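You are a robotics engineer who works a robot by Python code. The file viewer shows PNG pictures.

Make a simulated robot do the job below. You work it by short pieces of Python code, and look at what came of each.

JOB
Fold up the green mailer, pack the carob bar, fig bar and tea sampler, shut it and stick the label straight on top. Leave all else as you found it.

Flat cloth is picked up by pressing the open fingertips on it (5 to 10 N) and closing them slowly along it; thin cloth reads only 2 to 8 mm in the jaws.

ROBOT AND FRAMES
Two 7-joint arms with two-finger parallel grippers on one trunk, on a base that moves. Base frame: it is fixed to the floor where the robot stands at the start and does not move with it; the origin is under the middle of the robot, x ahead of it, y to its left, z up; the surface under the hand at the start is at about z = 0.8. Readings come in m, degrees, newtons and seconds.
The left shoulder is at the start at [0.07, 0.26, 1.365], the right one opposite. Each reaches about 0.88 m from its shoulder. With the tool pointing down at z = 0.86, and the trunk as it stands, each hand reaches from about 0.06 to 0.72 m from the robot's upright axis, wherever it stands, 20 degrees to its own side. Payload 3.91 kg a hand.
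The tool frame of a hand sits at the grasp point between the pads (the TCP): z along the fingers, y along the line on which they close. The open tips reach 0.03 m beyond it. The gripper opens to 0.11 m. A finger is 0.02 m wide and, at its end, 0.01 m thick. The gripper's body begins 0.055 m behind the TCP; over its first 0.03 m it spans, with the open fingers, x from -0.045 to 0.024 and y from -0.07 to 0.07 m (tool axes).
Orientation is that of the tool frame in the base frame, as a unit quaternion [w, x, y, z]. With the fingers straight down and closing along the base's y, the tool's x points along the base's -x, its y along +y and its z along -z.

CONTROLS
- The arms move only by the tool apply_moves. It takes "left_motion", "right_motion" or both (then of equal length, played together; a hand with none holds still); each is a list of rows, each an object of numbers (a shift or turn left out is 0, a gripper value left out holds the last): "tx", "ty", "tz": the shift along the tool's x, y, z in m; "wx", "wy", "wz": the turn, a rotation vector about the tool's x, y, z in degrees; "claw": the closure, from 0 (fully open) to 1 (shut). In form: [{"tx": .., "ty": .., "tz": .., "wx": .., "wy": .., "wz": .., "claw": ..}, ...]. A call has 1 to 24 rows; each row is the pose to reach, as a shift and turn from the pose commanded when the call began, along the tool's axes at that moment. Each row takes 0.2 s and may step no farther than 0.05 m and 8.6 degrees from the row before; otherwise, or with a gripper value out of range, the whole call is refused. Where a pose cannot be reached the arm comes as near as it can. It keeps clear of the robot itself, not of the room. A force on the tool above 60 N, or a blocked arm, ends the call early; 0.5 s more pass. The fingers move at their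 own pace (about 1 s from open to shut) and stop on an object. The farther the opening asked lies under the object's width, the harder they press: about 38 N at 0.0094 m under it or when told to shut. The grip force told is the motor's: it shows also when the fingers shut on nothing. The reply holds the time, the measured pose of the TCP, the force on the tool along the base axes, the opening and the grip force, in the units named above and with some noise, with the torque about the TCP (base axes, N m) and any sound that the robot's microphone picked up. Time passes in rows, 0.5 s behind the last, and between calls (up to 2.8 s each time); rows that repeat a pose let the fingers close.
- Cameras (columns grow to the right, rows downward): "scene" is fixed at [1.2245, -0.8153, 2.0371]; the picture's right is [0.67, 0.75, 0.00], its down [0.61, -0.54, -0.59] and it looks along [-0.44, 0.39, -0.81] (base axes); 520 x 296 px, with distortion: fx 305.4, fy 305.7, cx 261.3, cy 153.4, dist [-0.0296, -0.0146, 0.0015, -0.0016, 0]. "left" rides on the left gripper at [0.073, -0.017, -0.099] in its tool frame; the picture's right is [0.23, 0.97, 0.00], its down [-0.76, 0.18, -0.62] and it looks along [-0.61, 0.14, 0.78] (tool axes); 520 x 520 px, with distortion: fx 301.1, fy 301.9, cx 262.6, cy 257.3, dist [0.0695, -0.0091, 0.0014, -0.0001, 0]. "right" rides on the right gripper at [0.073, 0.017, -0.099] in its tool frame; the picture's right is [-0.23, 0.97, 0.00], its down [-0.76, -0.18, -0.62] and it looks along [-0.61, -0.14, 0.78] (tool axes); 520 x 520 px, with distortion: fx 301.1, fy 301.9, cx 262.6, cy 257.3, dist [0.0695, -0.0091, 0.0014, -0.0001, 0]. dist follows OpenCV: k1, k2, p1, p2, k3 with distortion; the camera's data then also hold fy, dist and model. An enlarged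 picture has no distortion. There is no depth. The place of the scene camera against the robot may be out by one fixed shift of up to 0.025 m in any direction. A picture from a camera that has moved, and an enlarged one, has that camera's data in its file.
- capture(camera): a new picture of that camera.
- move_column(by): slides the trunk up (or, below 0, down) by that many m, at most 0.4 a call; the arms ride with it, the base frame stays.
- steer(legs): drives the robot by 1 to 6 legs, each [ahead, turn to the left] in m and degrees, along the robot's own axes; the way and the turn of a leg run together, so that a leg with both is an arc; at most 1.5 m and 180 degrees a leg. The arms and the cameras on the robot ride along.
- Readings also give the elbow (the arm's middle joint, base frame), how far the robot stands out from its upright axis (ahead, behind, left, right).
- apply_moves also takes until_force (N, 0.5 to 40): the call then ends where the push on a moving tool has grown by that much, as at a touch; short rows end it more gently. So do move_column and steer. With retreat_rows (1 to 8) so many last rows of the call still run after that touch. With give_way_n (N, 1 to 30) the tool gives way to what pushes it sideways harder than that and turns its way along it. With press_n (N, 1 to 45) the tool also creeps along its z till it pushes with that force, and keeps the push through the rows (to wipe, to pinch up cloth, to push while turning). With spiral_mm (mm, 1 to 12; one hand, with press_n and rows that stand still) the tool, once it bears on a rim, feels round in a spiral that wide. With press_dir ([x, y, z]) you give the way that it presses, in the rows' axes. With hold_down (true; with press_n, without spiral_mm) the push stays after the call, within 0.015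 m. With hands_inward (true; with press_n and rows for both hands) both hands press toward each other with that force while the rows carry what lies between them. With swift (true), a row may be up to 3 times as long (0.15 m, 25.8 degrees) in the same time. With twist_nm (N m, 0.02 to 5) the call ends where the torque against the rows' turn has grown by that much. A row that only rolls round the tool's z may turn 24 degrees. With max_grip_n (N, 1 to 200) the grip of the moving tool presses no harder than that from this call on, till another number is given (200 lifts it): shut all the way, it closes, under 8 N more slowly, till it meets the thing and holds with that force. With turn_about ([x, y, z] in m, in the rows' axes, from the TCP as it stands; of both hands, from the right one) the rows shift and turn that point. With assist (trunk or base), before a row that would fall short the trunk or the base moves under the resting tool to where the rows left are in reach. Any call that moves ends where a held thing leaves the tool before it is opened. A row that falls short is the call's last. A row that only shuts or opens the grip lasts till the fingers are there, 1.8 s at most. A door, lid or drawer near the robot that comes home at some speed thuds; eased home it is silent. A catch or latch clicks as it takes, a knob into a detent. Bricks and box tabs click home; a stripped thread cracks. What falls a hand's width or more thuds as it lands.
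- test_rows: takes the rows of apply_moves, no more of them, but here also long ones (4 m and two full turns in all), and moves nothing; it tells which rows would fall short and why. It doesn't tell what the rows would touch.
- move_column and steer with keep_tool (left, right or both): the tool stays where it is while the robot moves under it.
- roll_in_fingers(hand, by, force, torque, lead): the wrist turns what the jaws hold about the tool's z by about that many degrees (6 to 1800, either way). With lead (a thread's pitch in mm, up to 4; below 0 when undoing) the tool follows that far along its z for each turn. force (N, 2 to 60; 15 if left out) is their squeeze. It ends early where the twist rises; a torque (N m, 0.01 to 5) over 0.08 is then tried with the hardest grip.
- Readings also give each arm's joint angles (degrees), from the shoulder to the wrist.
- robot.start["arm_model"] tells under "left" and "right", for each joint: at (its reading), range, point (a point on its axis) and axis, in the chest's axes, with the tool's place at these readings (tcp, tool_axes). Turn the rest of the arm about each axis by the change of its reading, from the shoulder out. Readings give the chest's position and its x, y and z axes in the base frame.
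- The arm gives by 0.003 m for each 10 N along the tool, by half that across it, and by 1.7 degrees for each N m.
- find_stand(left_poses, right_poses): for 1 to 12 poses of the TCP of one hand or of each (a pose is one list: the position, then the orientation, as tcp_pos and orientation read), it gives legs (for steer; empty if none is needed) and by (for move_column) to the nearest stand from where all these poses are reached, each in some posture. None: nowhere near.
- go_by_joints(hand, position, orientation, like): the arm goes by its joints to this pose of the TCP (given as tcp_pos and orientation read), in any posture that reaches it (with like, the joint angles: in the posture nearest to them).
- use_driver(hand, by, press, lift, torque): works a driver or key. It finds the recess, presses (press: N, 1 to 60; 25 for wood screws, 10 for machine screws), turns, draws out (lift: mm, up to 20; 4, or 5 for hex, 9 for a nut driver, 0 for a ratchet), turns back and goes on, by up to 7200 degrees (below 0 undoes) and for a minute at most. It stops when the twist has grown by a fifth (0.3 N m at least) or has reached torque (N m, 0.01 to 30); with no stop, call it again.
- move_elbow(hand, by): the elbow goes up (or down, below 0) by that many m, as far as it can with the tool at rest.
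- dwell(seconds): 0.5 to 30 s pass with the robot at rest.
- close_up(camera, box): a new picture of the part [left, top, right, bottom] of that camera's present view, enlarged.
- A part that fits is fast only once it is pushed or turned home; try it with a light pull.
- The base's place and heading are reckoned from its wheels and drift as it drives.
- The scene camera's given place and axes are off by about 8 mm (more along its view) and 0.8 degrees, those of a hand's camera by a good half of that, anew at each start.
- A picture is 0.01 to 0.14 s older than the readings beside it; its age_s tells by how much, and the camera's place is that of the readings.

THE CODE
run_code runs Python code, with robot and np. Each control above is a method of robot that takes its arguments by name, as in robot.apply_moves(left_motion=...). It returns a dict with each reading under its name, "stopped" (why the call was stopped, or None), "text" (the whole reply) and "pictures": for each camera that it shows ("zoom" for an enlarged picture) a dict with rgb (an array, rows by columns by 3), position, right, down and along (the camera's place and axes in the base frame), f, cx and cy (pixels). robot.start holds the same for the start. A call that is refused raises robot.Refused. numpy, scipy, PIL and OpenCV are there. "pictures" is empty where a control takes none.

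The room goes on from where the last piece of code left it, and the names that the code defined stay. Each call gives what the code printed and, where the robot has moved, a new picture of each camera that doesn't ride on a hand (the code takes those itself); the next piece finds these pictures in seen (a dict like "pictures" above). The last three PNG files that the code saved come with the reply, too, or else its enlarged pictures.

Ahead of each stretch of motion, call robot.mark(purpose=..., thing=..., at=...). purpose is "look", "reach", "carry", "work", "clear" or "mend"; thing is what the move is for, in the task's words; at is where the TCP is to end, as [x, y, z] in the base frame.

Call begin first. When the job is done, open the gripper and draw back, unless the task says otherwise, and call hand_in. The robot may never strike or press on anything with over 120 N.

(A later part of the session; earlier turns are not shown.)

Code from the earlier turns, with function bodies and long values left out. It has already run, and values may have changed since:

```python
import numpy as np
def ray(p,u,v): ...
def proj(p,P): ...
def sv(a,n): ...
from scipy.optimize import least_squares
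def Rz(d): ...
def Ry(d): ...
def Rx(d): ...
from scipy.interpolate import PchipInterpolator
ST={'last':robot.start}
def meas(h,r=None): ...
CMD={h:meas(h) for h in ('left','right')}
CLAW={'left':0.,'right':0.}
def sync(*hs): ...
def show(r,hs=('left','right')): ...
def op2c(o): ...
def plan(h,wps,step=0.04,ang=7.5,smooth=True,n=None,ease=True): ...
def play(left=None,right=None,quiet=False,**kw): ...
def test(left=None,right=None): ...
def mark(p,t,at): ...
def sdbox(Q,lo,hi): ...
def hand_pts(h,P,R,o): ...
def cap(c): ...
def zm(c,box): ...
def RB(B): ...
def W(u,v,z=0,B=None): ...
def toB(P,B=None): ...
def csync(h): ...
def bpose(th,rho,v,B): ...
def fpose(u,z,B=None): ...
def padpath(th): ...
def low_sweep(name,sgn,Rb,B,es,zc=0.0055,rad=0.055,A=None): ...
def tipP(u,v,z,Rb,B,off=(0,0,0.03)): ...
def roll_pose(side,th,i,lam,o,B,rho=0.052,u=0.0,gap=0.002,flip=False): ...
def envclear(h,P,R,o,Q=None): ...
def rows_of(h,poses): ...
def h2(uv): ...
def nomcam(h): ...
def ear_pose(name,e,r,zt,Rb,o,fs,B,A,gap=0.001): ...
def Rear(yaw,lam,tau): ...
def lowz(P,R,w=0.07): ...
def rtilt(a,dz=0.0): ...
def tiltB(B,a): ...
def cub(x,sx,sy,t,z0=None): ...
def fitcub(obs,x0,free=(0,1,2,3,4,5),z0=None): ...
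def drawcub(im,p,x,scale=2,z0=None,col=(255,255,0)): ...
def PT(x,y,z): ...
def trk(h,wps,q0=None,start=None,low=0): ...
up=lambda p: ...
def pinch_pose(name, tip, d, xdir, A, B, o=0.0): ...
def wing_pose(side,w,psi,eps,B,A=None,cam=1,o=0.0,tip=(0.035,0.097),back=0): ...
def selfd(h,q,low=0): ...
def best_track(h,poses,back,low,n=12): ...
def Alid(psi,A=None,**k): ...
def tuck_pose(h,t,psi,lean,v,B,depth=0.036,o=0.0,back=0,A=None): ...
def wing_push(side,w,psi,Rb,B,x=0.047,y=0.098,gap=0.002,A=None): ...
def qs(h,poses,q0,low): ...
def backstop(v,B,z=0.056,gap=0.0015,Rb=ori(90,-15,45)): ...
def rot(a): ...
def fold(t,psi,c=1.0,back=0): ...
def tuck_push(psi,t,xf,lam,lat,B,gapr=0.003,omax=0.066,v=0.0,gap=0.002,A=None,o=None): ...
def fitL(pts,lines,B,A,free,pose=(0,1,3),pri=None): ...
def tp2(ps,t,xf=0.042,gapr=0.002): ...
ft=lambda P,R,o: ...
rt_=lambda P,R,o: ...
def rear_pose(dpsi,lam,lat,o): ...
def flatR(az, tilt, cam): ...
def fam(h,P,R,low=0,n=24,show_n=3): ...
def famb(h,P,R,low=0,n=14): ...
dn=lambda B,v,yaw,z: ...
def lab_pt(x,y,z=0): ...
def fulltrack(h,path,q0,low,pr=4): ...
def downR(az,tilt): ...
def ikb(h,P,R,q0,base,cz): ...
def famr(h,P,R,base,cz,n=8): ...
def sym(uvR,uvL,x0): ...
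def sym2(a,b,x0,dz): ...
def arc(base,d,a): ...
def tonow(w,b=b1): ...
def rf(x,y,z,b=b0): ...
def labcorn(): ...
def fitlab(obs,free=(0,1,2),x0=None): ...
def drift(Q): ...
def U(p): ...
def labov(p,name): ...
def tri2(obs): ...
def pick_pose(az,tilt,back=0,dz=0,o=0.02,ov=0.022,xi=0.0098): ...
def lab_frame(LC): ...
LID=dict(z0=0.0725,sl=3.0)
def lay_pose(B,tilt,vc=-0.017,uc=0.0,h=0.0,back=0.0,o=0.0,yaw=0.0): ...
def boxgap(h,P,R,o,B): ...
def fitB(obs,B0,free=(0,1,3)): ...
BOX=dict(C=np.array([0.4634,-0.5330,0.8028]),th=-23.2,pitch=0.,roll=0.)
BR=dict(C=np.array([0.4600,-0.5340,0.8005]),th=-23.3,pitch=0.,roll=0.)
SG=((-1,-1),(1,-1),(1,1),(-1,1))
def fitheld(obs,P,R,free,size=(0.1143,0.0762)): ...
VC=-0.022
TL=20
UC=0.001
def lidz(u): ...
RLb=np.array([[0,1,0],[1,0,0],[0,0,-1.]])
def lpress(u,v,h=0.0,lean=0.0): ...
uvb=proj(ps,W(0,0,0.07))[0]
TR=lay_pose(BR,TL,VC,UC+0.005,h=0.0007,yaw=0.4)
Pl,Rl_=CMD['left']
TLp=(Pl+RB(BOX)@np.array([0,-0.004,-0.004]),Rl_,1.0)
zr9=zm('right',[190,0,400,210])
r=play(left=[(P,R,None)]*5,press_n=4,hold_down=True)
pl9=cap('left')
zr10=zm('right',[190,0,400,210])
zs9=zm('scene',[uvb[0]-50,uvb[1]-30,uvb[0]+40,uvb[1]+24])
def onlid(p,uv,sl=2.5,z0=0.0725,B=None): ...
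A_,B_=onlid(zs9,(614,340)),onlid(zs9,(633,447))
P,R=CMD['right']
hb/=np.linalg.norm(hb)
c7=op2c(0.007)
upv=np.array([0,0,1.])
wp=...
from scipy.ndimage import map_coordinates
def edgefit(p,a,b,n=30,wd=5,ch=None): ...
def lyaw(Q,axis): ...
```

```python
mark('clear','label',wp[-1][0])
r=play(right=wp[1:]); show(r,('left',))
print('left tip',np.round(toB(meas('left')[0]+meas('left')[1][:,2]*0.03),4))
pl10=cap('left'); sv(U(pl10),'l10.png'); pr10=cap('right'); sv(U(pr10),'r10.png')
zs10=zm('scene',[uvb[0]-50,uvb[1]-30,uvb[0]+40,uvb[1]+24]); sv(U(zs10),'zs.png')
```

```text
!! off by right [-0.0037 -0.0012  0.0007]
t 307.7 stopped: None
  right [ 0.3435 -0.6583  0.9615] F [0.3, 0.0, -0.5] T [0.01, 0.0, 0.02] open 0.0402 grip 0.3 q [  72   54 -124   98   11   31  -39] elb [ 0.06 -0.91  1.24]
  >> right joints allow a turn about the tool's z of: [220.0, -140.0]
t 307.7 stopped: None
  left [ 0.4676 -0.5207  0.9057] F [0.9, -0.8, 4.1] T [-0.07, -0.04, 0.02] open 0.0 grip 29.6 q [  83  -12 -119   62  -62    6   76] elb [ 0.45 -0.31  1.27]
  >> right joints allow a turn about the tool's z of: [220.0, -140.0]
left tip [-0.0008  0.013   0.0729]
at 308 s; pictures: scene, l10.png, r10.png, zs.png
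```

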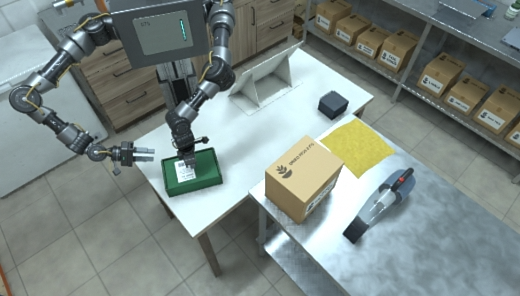

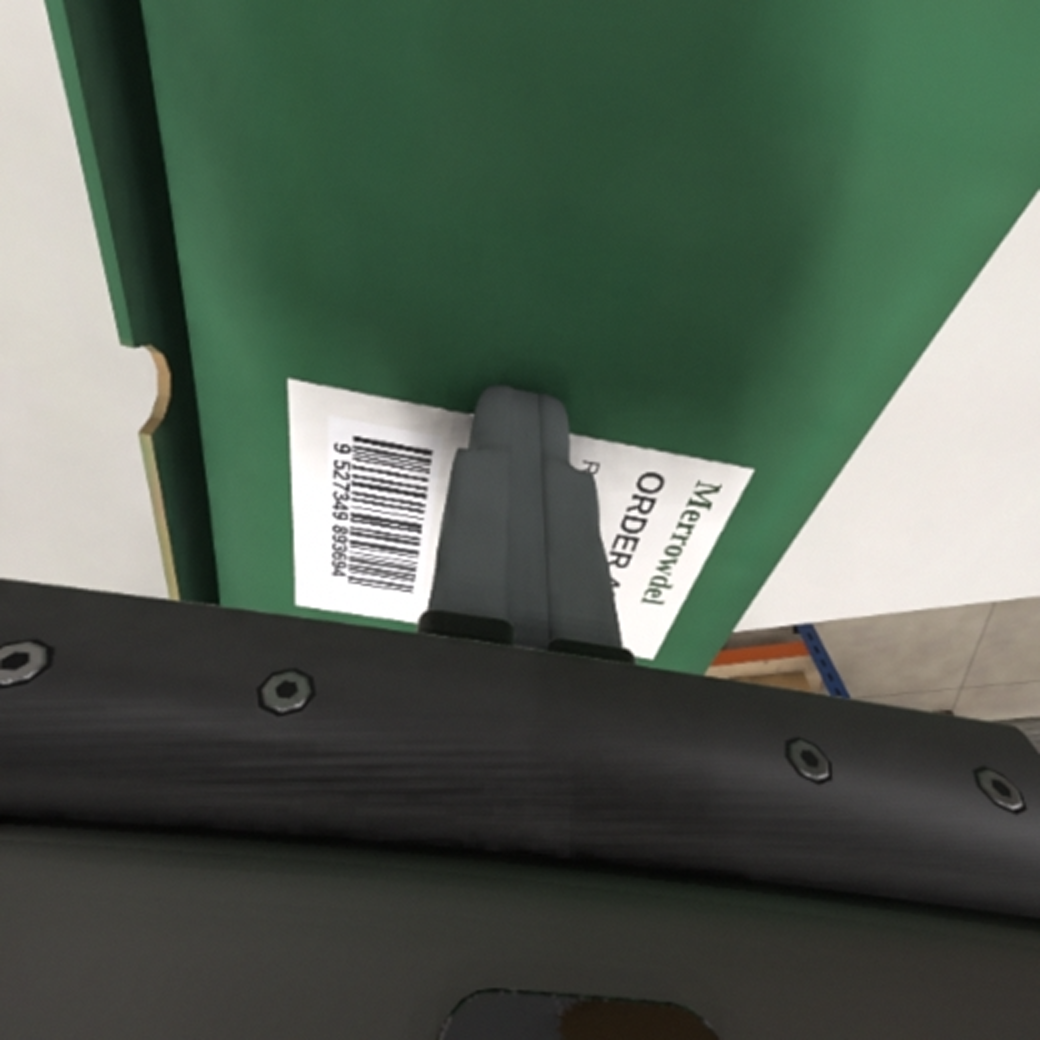

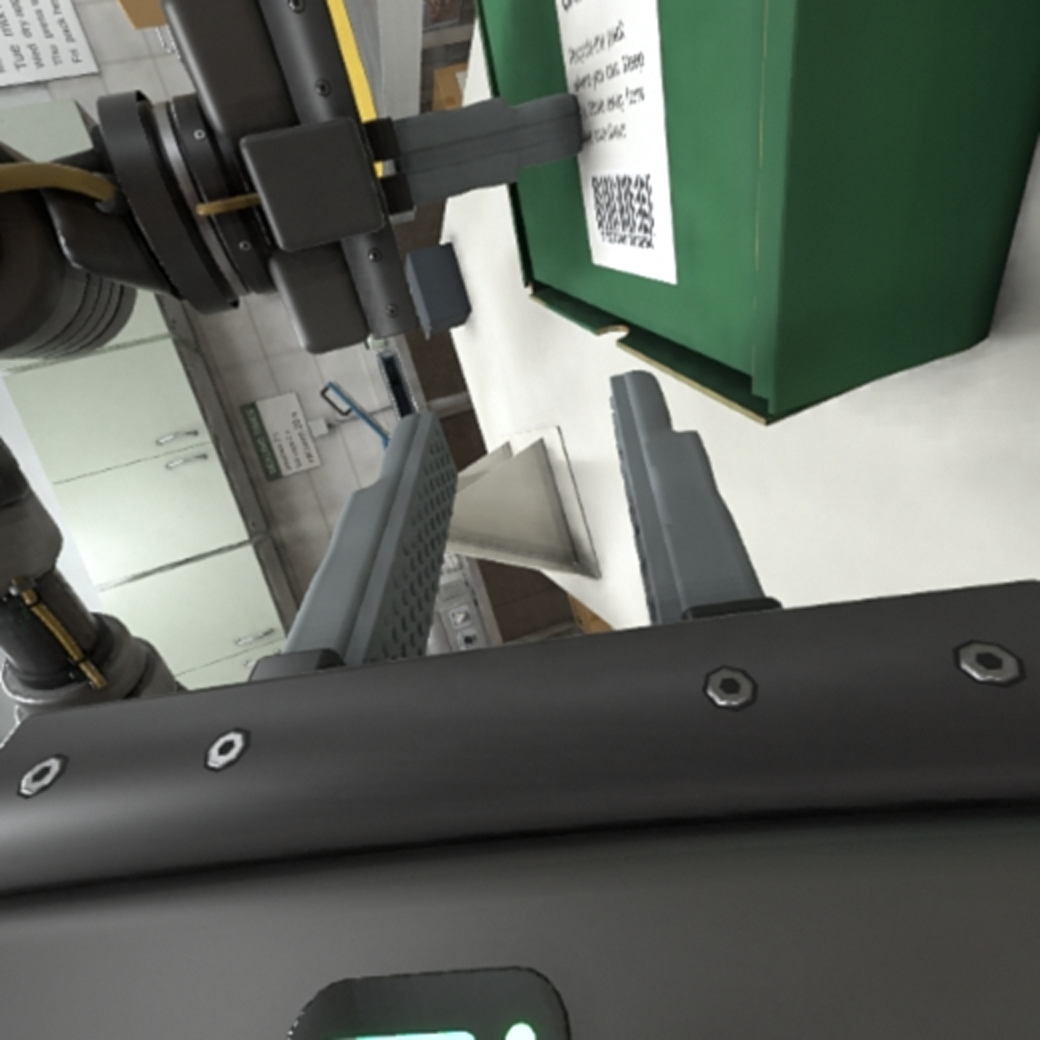

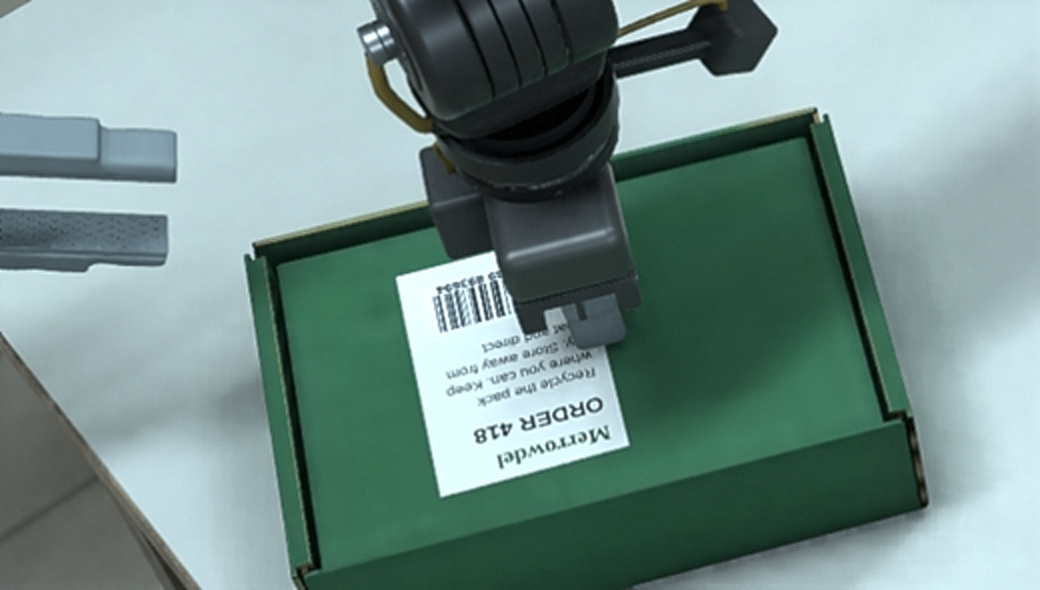

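```python
print('lab left ',lyaw([onlid(zs10,u_) for u_ in edgefit(zs10,(608,352),(629,440),wd=3)],'u'))
print('lab right',lyaw([onlid(zs10,u_) for u_ in edgefit(zs10,(398,283),(439,490),wd=3)],'u'))
print('lab back',lyaw([onlid(zs10,u_) for u_ in edgefit(zs10,(448,495),(622,448),wd=2.5)],'v'))
print('wall L outer',lyaw([onlid(zs10,u_,0,0.076) for u_ in edgefit(zs10,(832,128),(873,270),wd=3)],'u'))
print('L cam lab far',lyaw([onlid(pl10,u_) for u_ in np.vstack([edgefit(pl10,(295,379),(465,411),wd=3),edgefit(pl10,(580,434),(745,468),wd=3)])],'u'))
print('L cam lab front',lyaw([onlid(pl10,u_) for u_ in edgefit(pl10,(288,390),(295,598),wd=3)],'v'))
print('L cam lab back',lyaw([onlid(pl10,u_) for u_ in edgefit(pl10,(750,478),(656,650),wd=3)],'v'))
print('L cam front',lyaw([onlid(pl10,u_) for u_ in edgefit(pl10,(142,10),(217,590),wd=3)],'v'))
print([np.round(onlid(pl10,u_),4) for u_ in [(288,378),(754,469),(296,606)]])
```

```text
lab left  yaw 1.03 at 0.0079 rms 0.00004
lab right yaw 1.07 at -0.0680 rms 0.00005
lab back yaw 0.73 at 0.0624 rms 0.00005
wall L outer yaw -0.17 at 0.1209 rms 0.00005
L cam lab far yaw 1.86 at 0.0123 rms 0.00006
L cam lab front yaw 1.42 at -0.0539 rms 0.00006
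L cam lab back yaw 1.63 at 0.0582 rms 0.00004
L cam front yaw 0.20 at -0.0742 rms 0.00004
[array([-0.0539,  0.0106,  0.0701]), array([0.0576, 0.0141, 0.075 ]), array([-0.0521, -0.0654,  0.0702])]
at 308 s; pictures: none, as the robot has not moved
```

```python
def tipB(): P,R=meas('left'); return toB(P+R[:,2]*0.03)
def stroke(pts,step=0.009,sl=2.5,rest=0):
    t0=tipB(); P,R=CMD['left']; Q=np.vstack([t0[:2],pts]); s=np.r_[0,np.cumsum(np.linalg.norm(np.diff(Q,axis=0),axis=1))]
    f=PchipInterpolator(s,Q); n=int(np.ceil(s[-1]/step)); out=[]
    for x in np.linspace(0,s[-1],n+1)[1:]:
        d=f(x)-t0[:2]; out.append((P+RB(BOX)@np.array([d[0],d[1],d[0]*np.tan(np.radians(sl))]),R,None))
    return out+[out[-1]]*rest
sync('left'); p1=stroke([(0.002,-0.027)],rest=2); rt=test(left=p1)
mark('work','label',p1[-1][0])
r=play(left=p1,press_n=8,hold_down=True); print('tip',np.round(tipB(),4))
pl11=cap('left'); sv(U(pl11),'l11.png'); pr11=cap('right')
zs11=zm('scene',[uvb[0]-50,uvb[1]-30,uvb[0]+40,uvb[1]+24]); sv(U(zs11),'zs.png')
print('lab right',lyaw([onlid(zs11,u_) for u_ in edgefit(zs11,(412,350),(439,490),wd=3)],'u'))
print('lab back',lyaw([onlid(zs11,u_) for u_ in edgefit(zs11,(448,495),(622,448),wd=2.5)],'v'))
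```

```text
TEST 7 rows: every row is in reach
t 309.2 stopped: None
  left [ 0.4547 -0.5568  0.9045] F [1.9, 3.3, 8.0] T [0.01, -0.04, 0.0] open 0.0 grip 29.6 q [  81  -19 -120   50  -64   10   73] elb [ 0.41 -0.35  1.27]
  >> left joints allow a turn about the tool's z of: [260.0, -140.0]
tip [ 0.0016 -0.0252  0.0717]
lab right yaw -0.66 at -0.0668 rms 0.00114
lab back yaw 3.49 at 0.0618 rms 0.00084
at 309 s; pictures: scene, l11.png, zs.png
```

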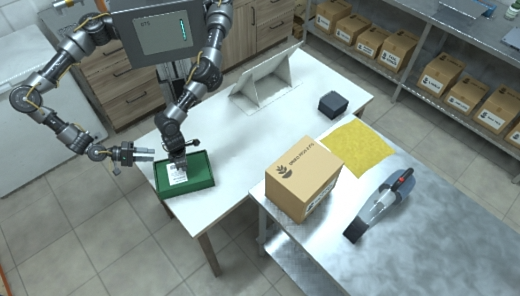

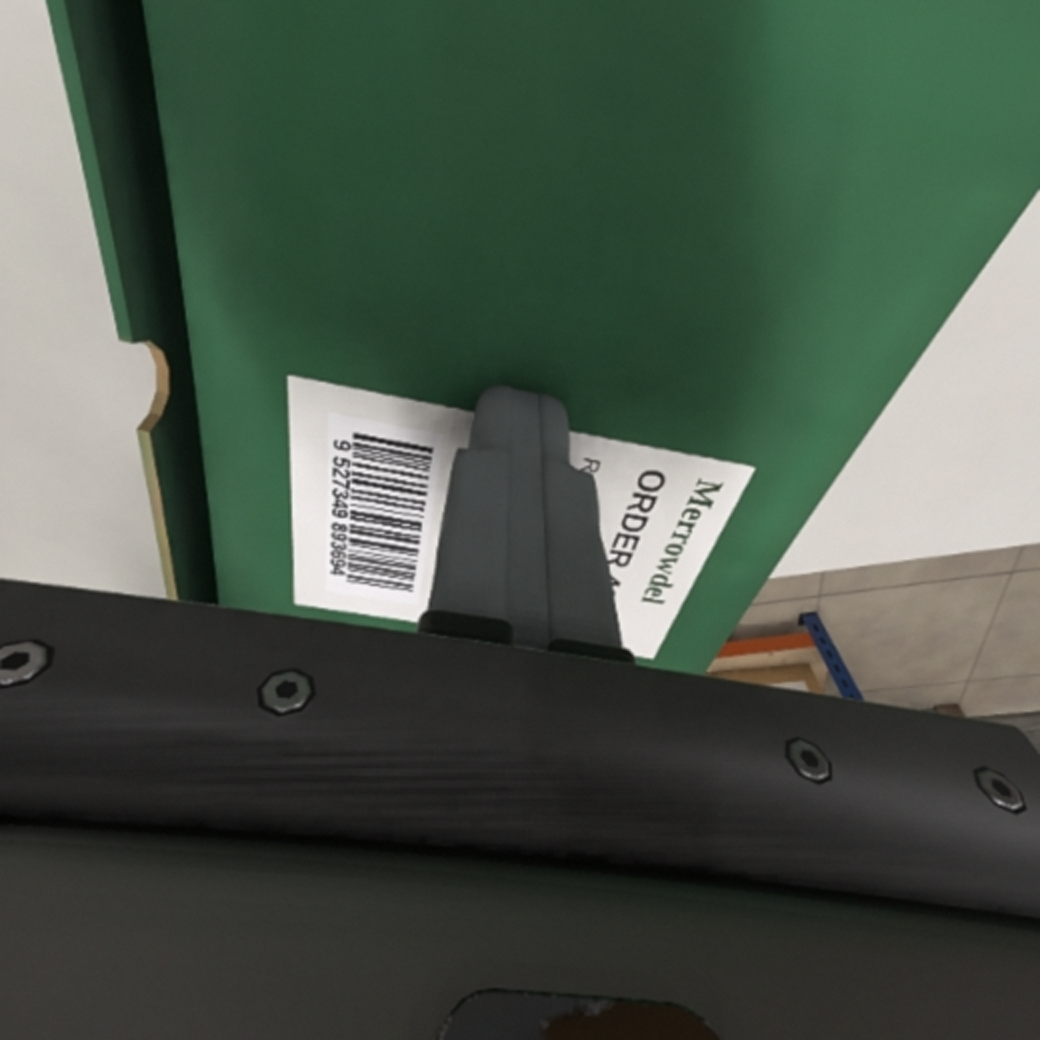

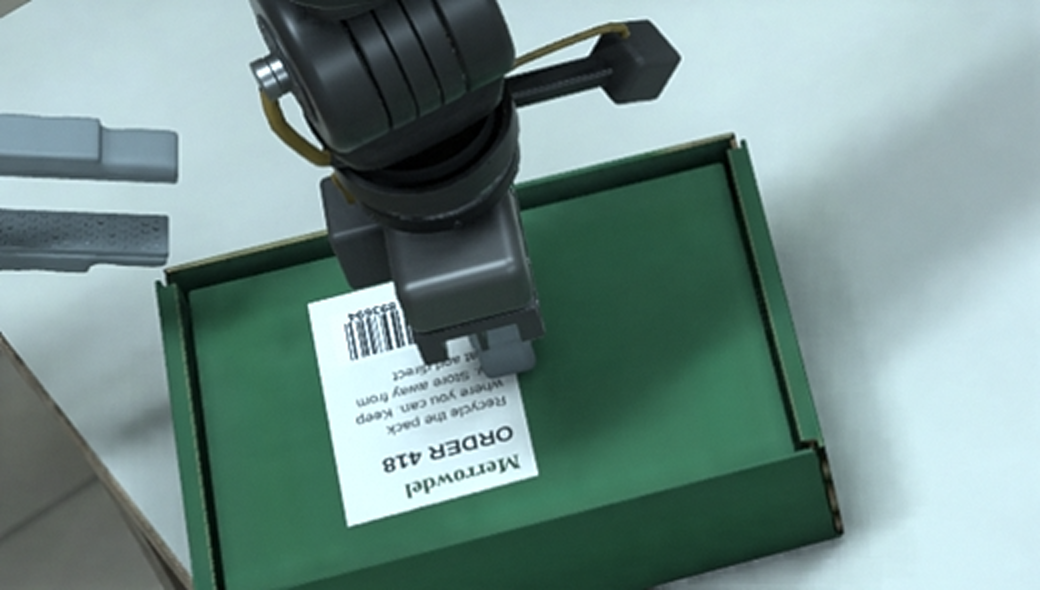

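```python
sync('left'); p2=stroke([(-0.001,0.016)],step=0.010,rest=0)
mark('mend','green mailer',p2[-1][0])
r=play(left=p2,press_n=7); print('tip',np.round(tipB(),4))
pl12=cap('left'); sv(U(pl12),'l12.png')
zs12=zm('scene',[uvb[0]-50,uvb[1]-28,uvb[0]+45,uvb[1]+28]); sv(U(zs12),'zs.png')
```

```text
t 310.7 stopped: None
  left [ 0.4663 -0.5226  0.9039] F [-1.3, -2.1, 7.2] T [-0.09, 0.08, 0.01] open 0.0 grip 29.4 q [  82  -12 -118   61  -63    5   75] elb [ 0.45 -0.31  1.27]
  >> left joints allow a turn about the tool's z of: [260.0, -110.0]
tip [-0.0012  0.0106  0.0711]
at 311 s; pictures: scene, l12.png, zs.png
```

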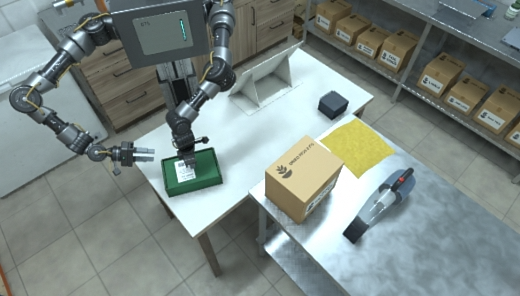

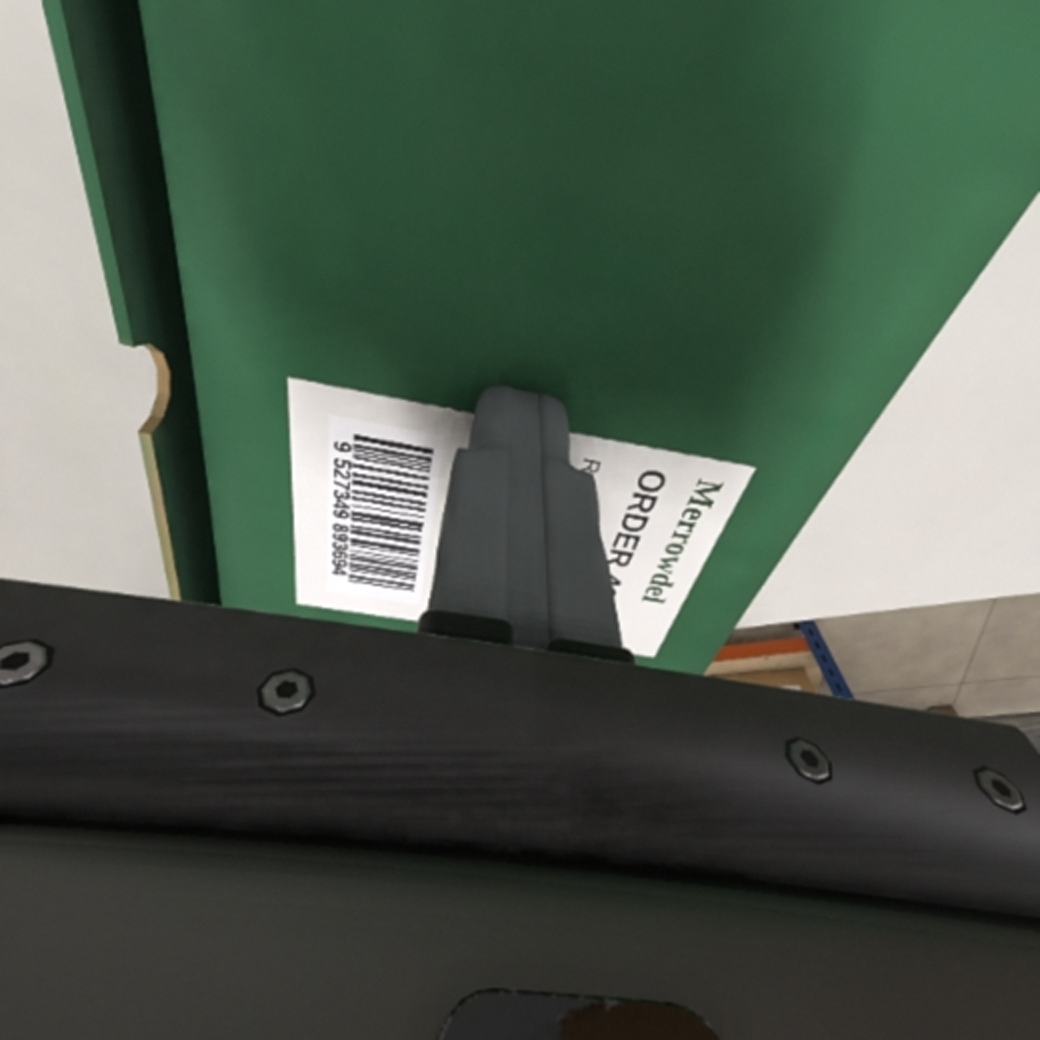

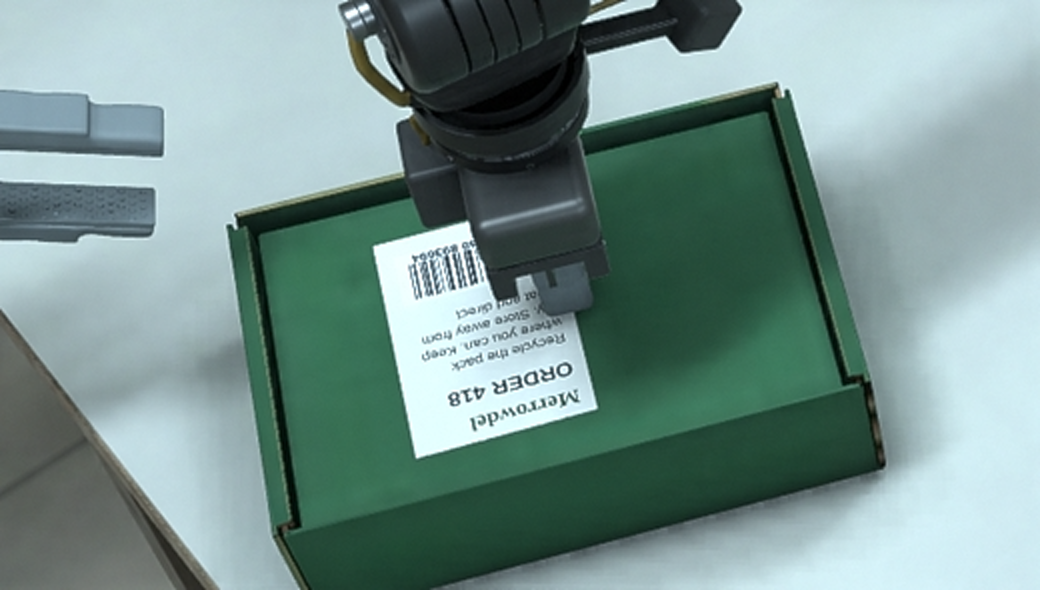

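```python
def hop(u,v,o=0.0,tilt=0.0,h=0.008,hend=0.002,z_ref=0.0725):
    # lift, go over, come down to just above the label; relative to the measured tip
    t0=tipB(); P,R=meas('left'); Rb=Ry(-tilt)@RLb; R2=RB(BOX)@Rb; c=op2c(o); c0=CLAW['left']
    zz=lambda u_: z_ref+u_*np.tan(np.radians(2.7))
    at=lambda u_,v_,z_,Rr: W(u_,v_,z_)-Rr[:,2]*0.03
    sync('left')
    return [(at(t0[0],t0[1],zz(t0[0])+0.004,R),R,c0),(at((3*t0[0]+u)/4,(3*t0[1]+v)/4,zz(u)+h,R2),R2,c0+(c-c0)*0.5),(at((t0[0]+3*u)/4,(t0[1]+3*v)/4,zz(u)+h,R2),R2,c),(at(u,v,zz(u)+h*0.7,R2),R2,c),(at(u,v,zz(u)+hend,R2),R2,c)]
p3=hop(0.002,-0.029)
mark('work','label',p3[-1][0])
r=play(left=p3); print('tip',np.round(tipB(),4))
P,R=CMD['left']
r=play(left=[(P,R,None)]*5,press_n=10); print('tip',np.round(tipB(),4))
pl13=cap('left'); sv(U(pl13),'l13.png'); pr13=cap('right'); sv(U(pr13),'r13.png')
zs13=zm('scene',[uvb[0]-50,uvb[1]-28,uvb[0]+45,uvb[1]+28]); sv(U(zs13),'zs.png')
```

```text
!! off by left [ 0.0028  0.0027 -0.0016]
t 312.1 stopped: None
  left [ 0.4566 -0.5577  0.9058] F [0.8, 0.2, 0.2] T [-0.02, -0.01, -0.03] open 0.0 grip 29.8 q [  81  -19 -119   49  -65   10   72] elb [ 0.41 -0.35  1.27]
  >> left joints allow a turn about the tool's z of: [260.0, -130.0]
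tip [ 0.0033 -0.0253  0.073 ]
t 313.3 stopped: None
  left [ 0.4565 -0.5584  0.9037] F [-0.5, 1.8, 10.3] T [0.01, -0.01, -0.03] open 0.0 grip 29.8 q [  81  -20 -120   48  -64   10   71] elb [ 0.41 -0.35  1.26]
  >> left joints allow a turn about the tool's z of: [260.0, -130.0]
tip [ 0.0036 -0.026   0.0709]
at 313 s; pictures: scene, l13.png, r13.png, zs.png
```

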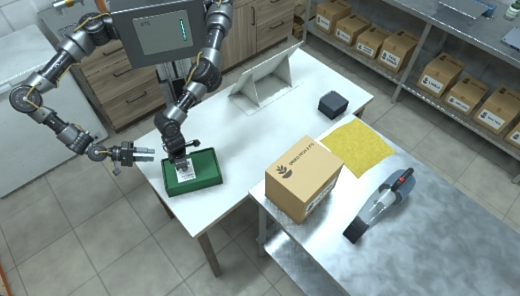

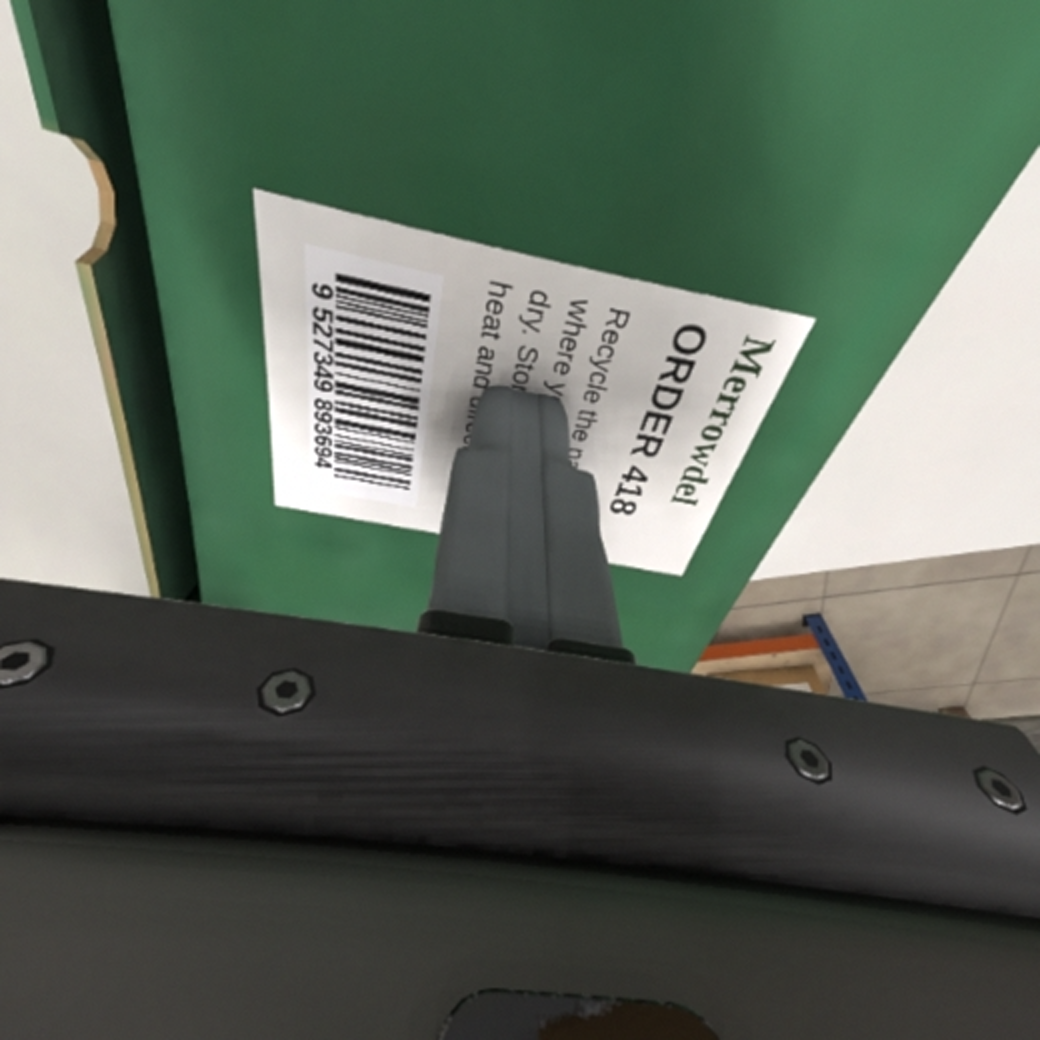

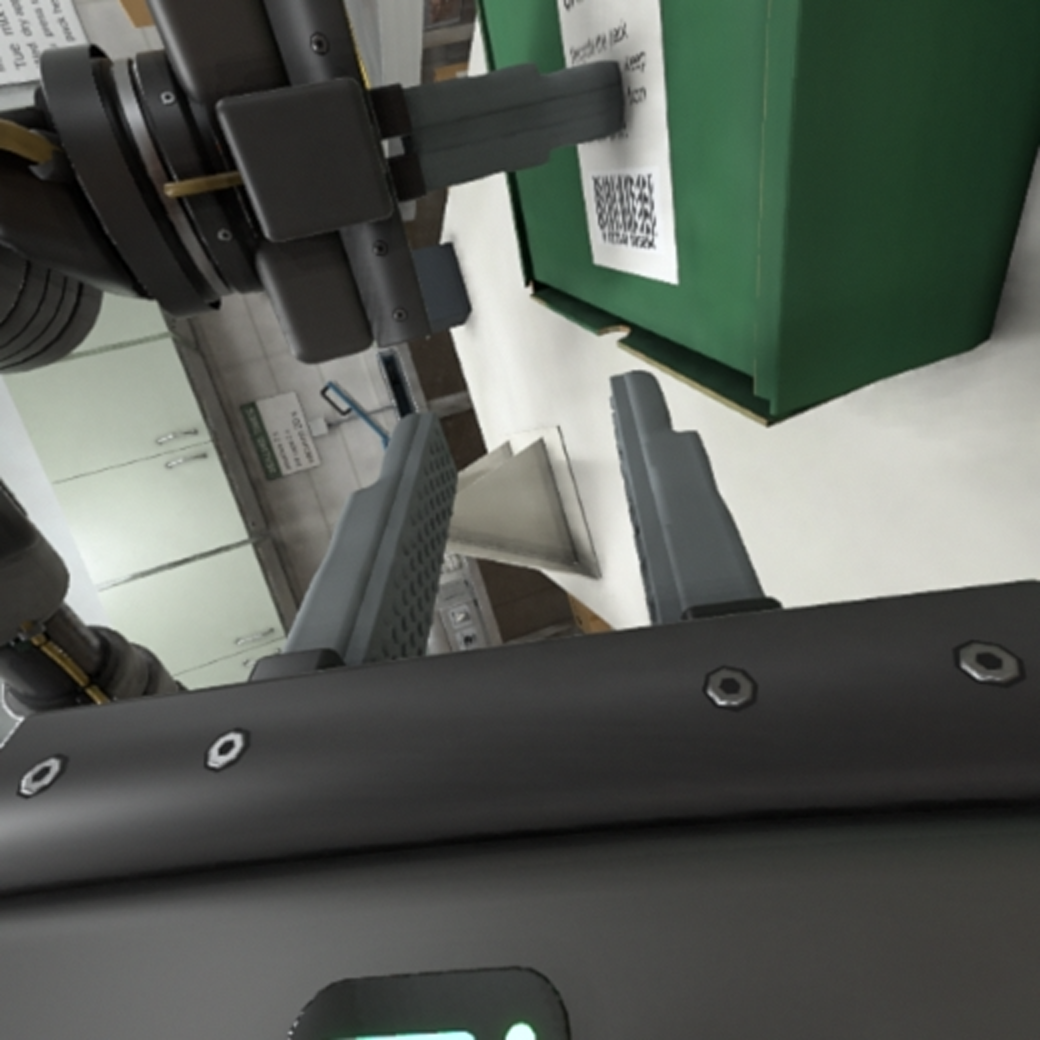

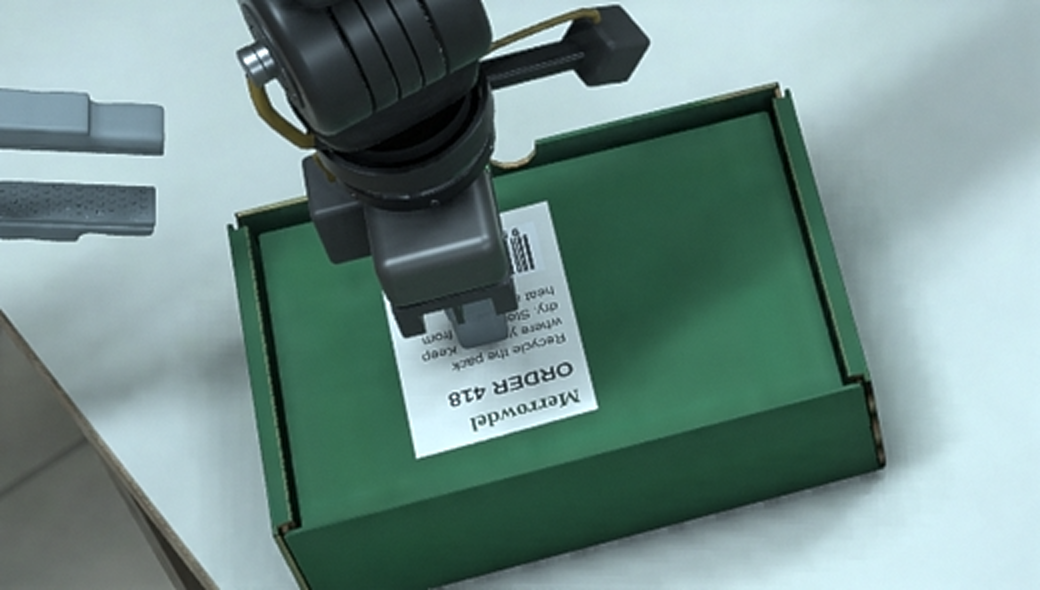

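```python
def fitflat(p,d,x0=(0.002,-0.029,0.0725,2.5,0,1.2)):
    def cs(x): M=Ry(-x[3])@Rx(x[4])@Rz(x[5]); return np.array([W(*(np.array(x[:3])+M@np.array([sx*0.05715,sy*0.0381,0]))) for sx,sy in SG])
    s=least_squares(lambda x:np.concatenate([proj(p,cs(x)[k])[0]-h2(uv) for k,uv in d.items()]),x0,x_scale=[.01,.01,.01,3,3,3]); print(np.round(s.x,4),np.round(s.fun,2)); return s.x
xf=fitflat(pl13,{0:(275,505),1:(682,576),2:(816,319),3:(253,188)})
print([np.round(onlid(pl13,u_),4) for u_ in [(275,505),(682,576),(816,319),(253,188)]])
Rn=RB(BOX).T@meas('left')[1]; print(np.round(Rn,3))
p4=hop(0.001,-0.054,o=0.078,tilt=2.7,h=0.010,hend=0.004); rt=test(left=p4); print(np.round(RB(BOX).T@p4[-1][1],3))
```

```text
[ 0.0019 -0.0276  0.0687  1.984   0.0267  1.4825] [ 0.07  0.04 -0.14  0.04  0.05 -0.05 -0.01 -0.  ]
[array([-0.0531, -0.0642,  0.0702]), array([ 0.0575, -0.0604,  0.075 ]), array([0.0556, 0.013 , 0.0749]), array([-0.055 ,  0.0099,  0.0701])]
[[-0.002  1.    -0.003]
 [ 1.     0.002  0.002]
 [ 0.002 -0.003 -1.   ]]
TEST 5 rows: every row is in reach
[[-0.     0.999  0.047]
 [ 1.    -0.     0.   ]
 [ 0.     0.047 -0.999]]
at 313 s; pictures: scene
```

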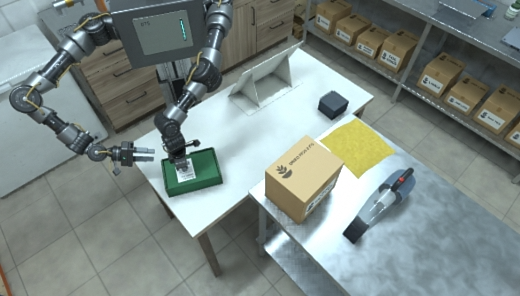

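```python
p4=hop(0.001,-0.056,o=0.078,tilt=2.1,h=0.010,hend=0.004)
mark('work','label',p4[-1][0])
r=play(left=p4,quiet=True); print('tip',np.round(tipB(),4),r['left_opening'],r['left_contact_force'])
P,R=CMD['left']
r=play(left=[(P,R,None)]*4,press_n=10); print('tip',np.round(tipB(),4))
pl14=cap('left')
p5=hop(0.000,-0.002,o=0.078,tilt=2.1,h=0.008,hend=0.003)
mark('work','label',p5[-1][0])
r=play(left=p5,quiet=True); print('tip',np.round(tipB(),4),r['left_contact_force'])
P,R=CMD['left']
r=play(left=[(P,R,None)]*4,press_n=10); print('tip',np.round(tipB(),4))
pl15=cap('left'); sv(np.hstack([pl14['rgb'],pl15['rgb']]),'l14.png'); pr15=cap('right'); sv(U(pr15),'r15.png')
zs15=zm('scene',[uvb[0]-50,uvb[1]-28,uvb[0]+45,uvb[1]+28]); sv(U(zs15),'zs.png')
```

```text
!! off by left [ 0.001   0.0012 -0.0033]
tip [ 0.0013 -0.0545  0.0732] 0.078 [0.3, -0.1, -0.3]
t 316.0 stopped: None
  left [ 0.4403 -0.5857  0.9038] F [1.4, 2.0, 10.0] T [0.11, 0.06, 0.0] open 0.078 grip 0.0 q [  75  -24 -108   36  -71    0   62] elb [ 0.38 -0.37  1.24]
  >> left joints allow a turn about the tool's z of: [240.0, -60.0]
tip [ 0.0005 -0.0575  0.071 ]
  !! off by left [ 0.0026  0.0018 -0.0049]
tip [0.0017 0.0007 0.0706] [2.2, 0.0, 2.9]
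t 318.4 stopped: None
  left [ 0.4644 -0.5327  0.903 ] F [2.8, 0.8, 10.5] T [0.1, 0.15, -0.02] open 0.0779 grip 0.0 q [  75  -11 -101   54  -74   -9   65] elb [ 0.44 -0.31  1.23]
  >> left joints allow a turn about the tool's z of: [270.0, -110.0]
tip [0.0018 0.0007 0.0702]
at 318 s; pictures: scene, l14.png, r15.png, zs.png
```

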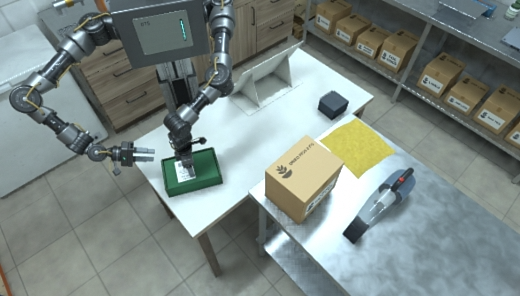

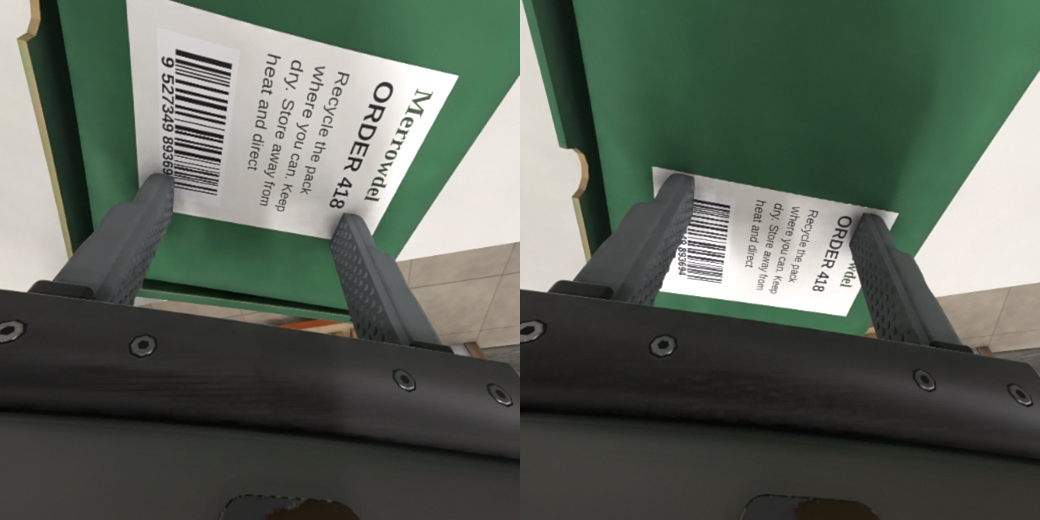

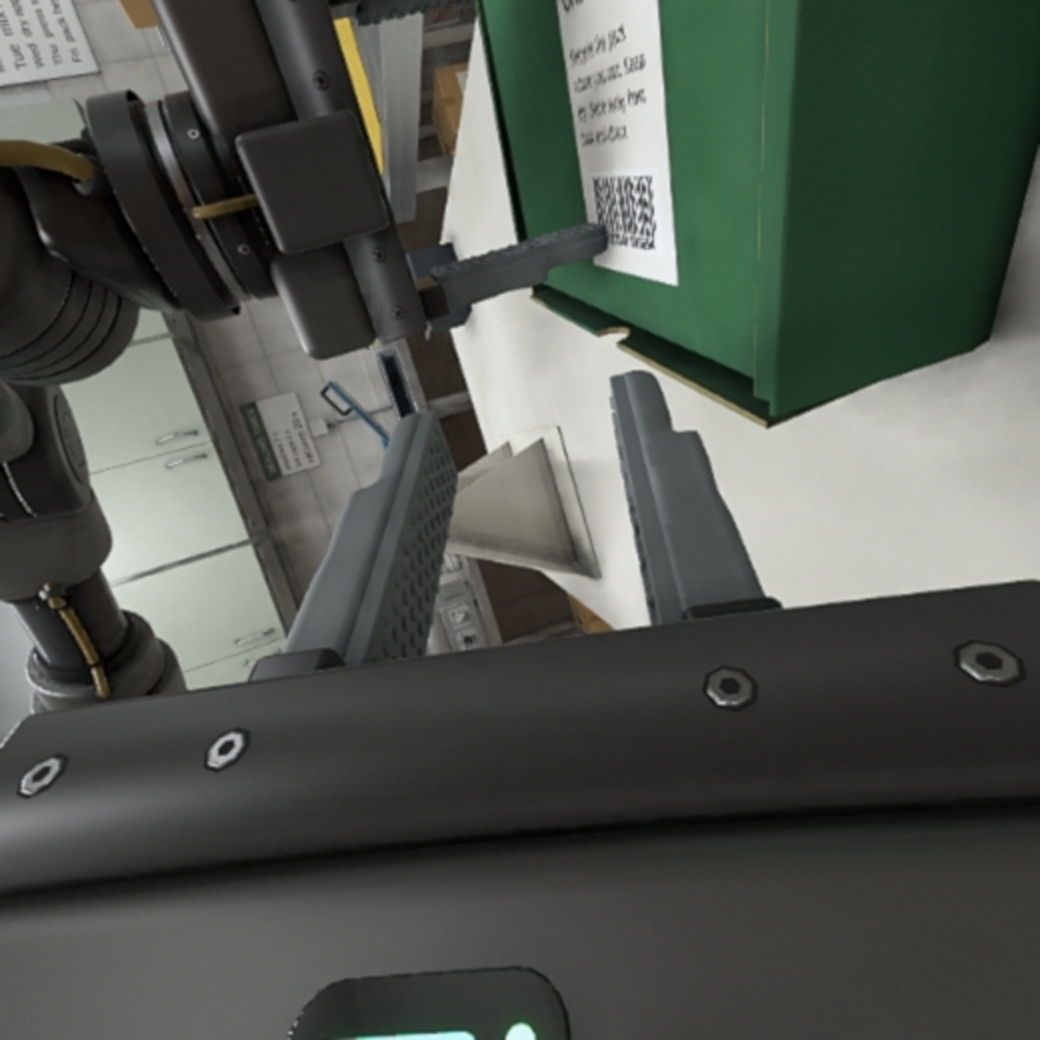

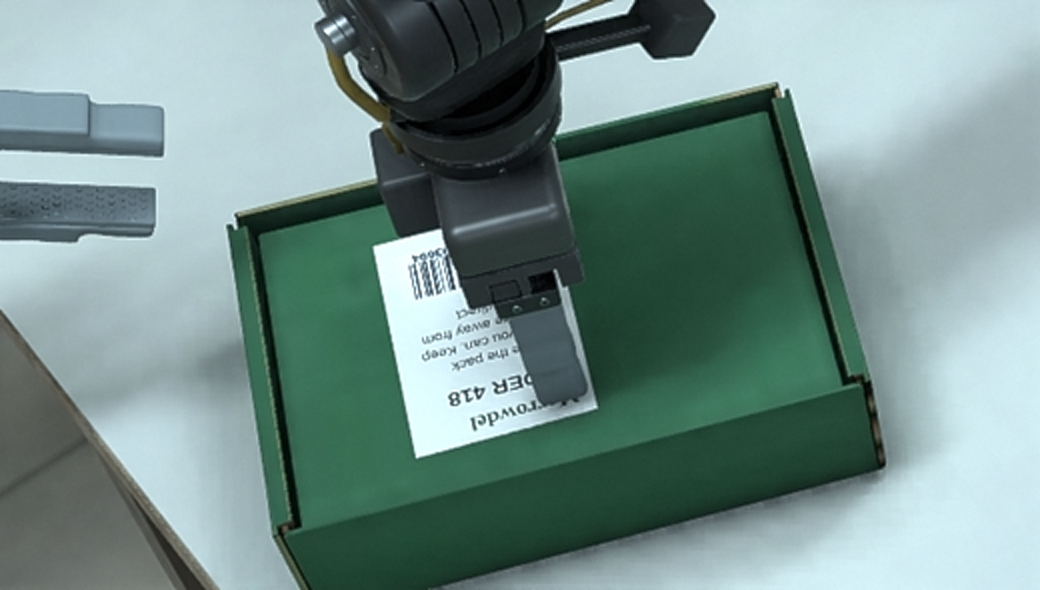

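```python
sync('left'); P,R=CMD['left']; Pr,Rr=CMD['right']
EL=P+RB(BOX)@np.array([-0.03,0.13,0.14]); ER=Pr+np.array([-0.03,-0.05,0.04])
pl_=plan('left',[(P+[0,0,0.025],R,CLAW['left']),(P+RB(BOX)@np.array([-0.008,0.04,0.085]),R,0.1),(EL,R,0.0)])
pr_=plan('right',[(ER,Rr,0.0)],n=len(pl_))
rt=test(left=pl_,right=pr_); fulltrack('left',pl_,ST['last']['left_joint angles'],0,pr=0)
assert 'every row' in rt['text']
mark('clear','label',EL)
r=play(left=pl_,right=pr_)
pl16=cap('left'); pr16=cap('right'); sv(np.hstack([pl16['rgb'],pr16['rgb']]),'hands.png')
zs16=zm('scene',[uvb[0]-46,uvb[1]-24,uvb[0]+46,uvb[1]+32]); sv(U(zs16),'zs.png')
psF=cap('scene'); sv(np.vstack([U(robot.start['pictures']['scene']),U(psF)]),'cmp.png')
```

```text
TEST 7 rows: every row is in reach
  worst 0.000 clr 0.176
t 320.3 stopped: None
  left [ 0.4881 -0.4017  1.0403] F [0.4, -0.5, -0.5] T [0.01, -0.05, -0.04] open 0.1088 grip 0.1 q [  98   11 -110  100  -70    3   87] elb [ 0.52 -0.18  1.38]
  right [ 0.3161 -0.7071  1.0011] F [0.0, 0.3, -0.5] T [0.0, 0.0, -0.02] open 0.1095 grip 0.0 q [  77   63 -124  100    6   38  -40] elb [ 0.01 -0.93  1.28]
  >> left joints allow a turn about the tool's z of: [270.0, -80.0] | right joints allow a turn about the tool's z of: [220.0, -140.0]
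at 320 s; pictures: scene, hands.png, zs.png, cmp.png
```

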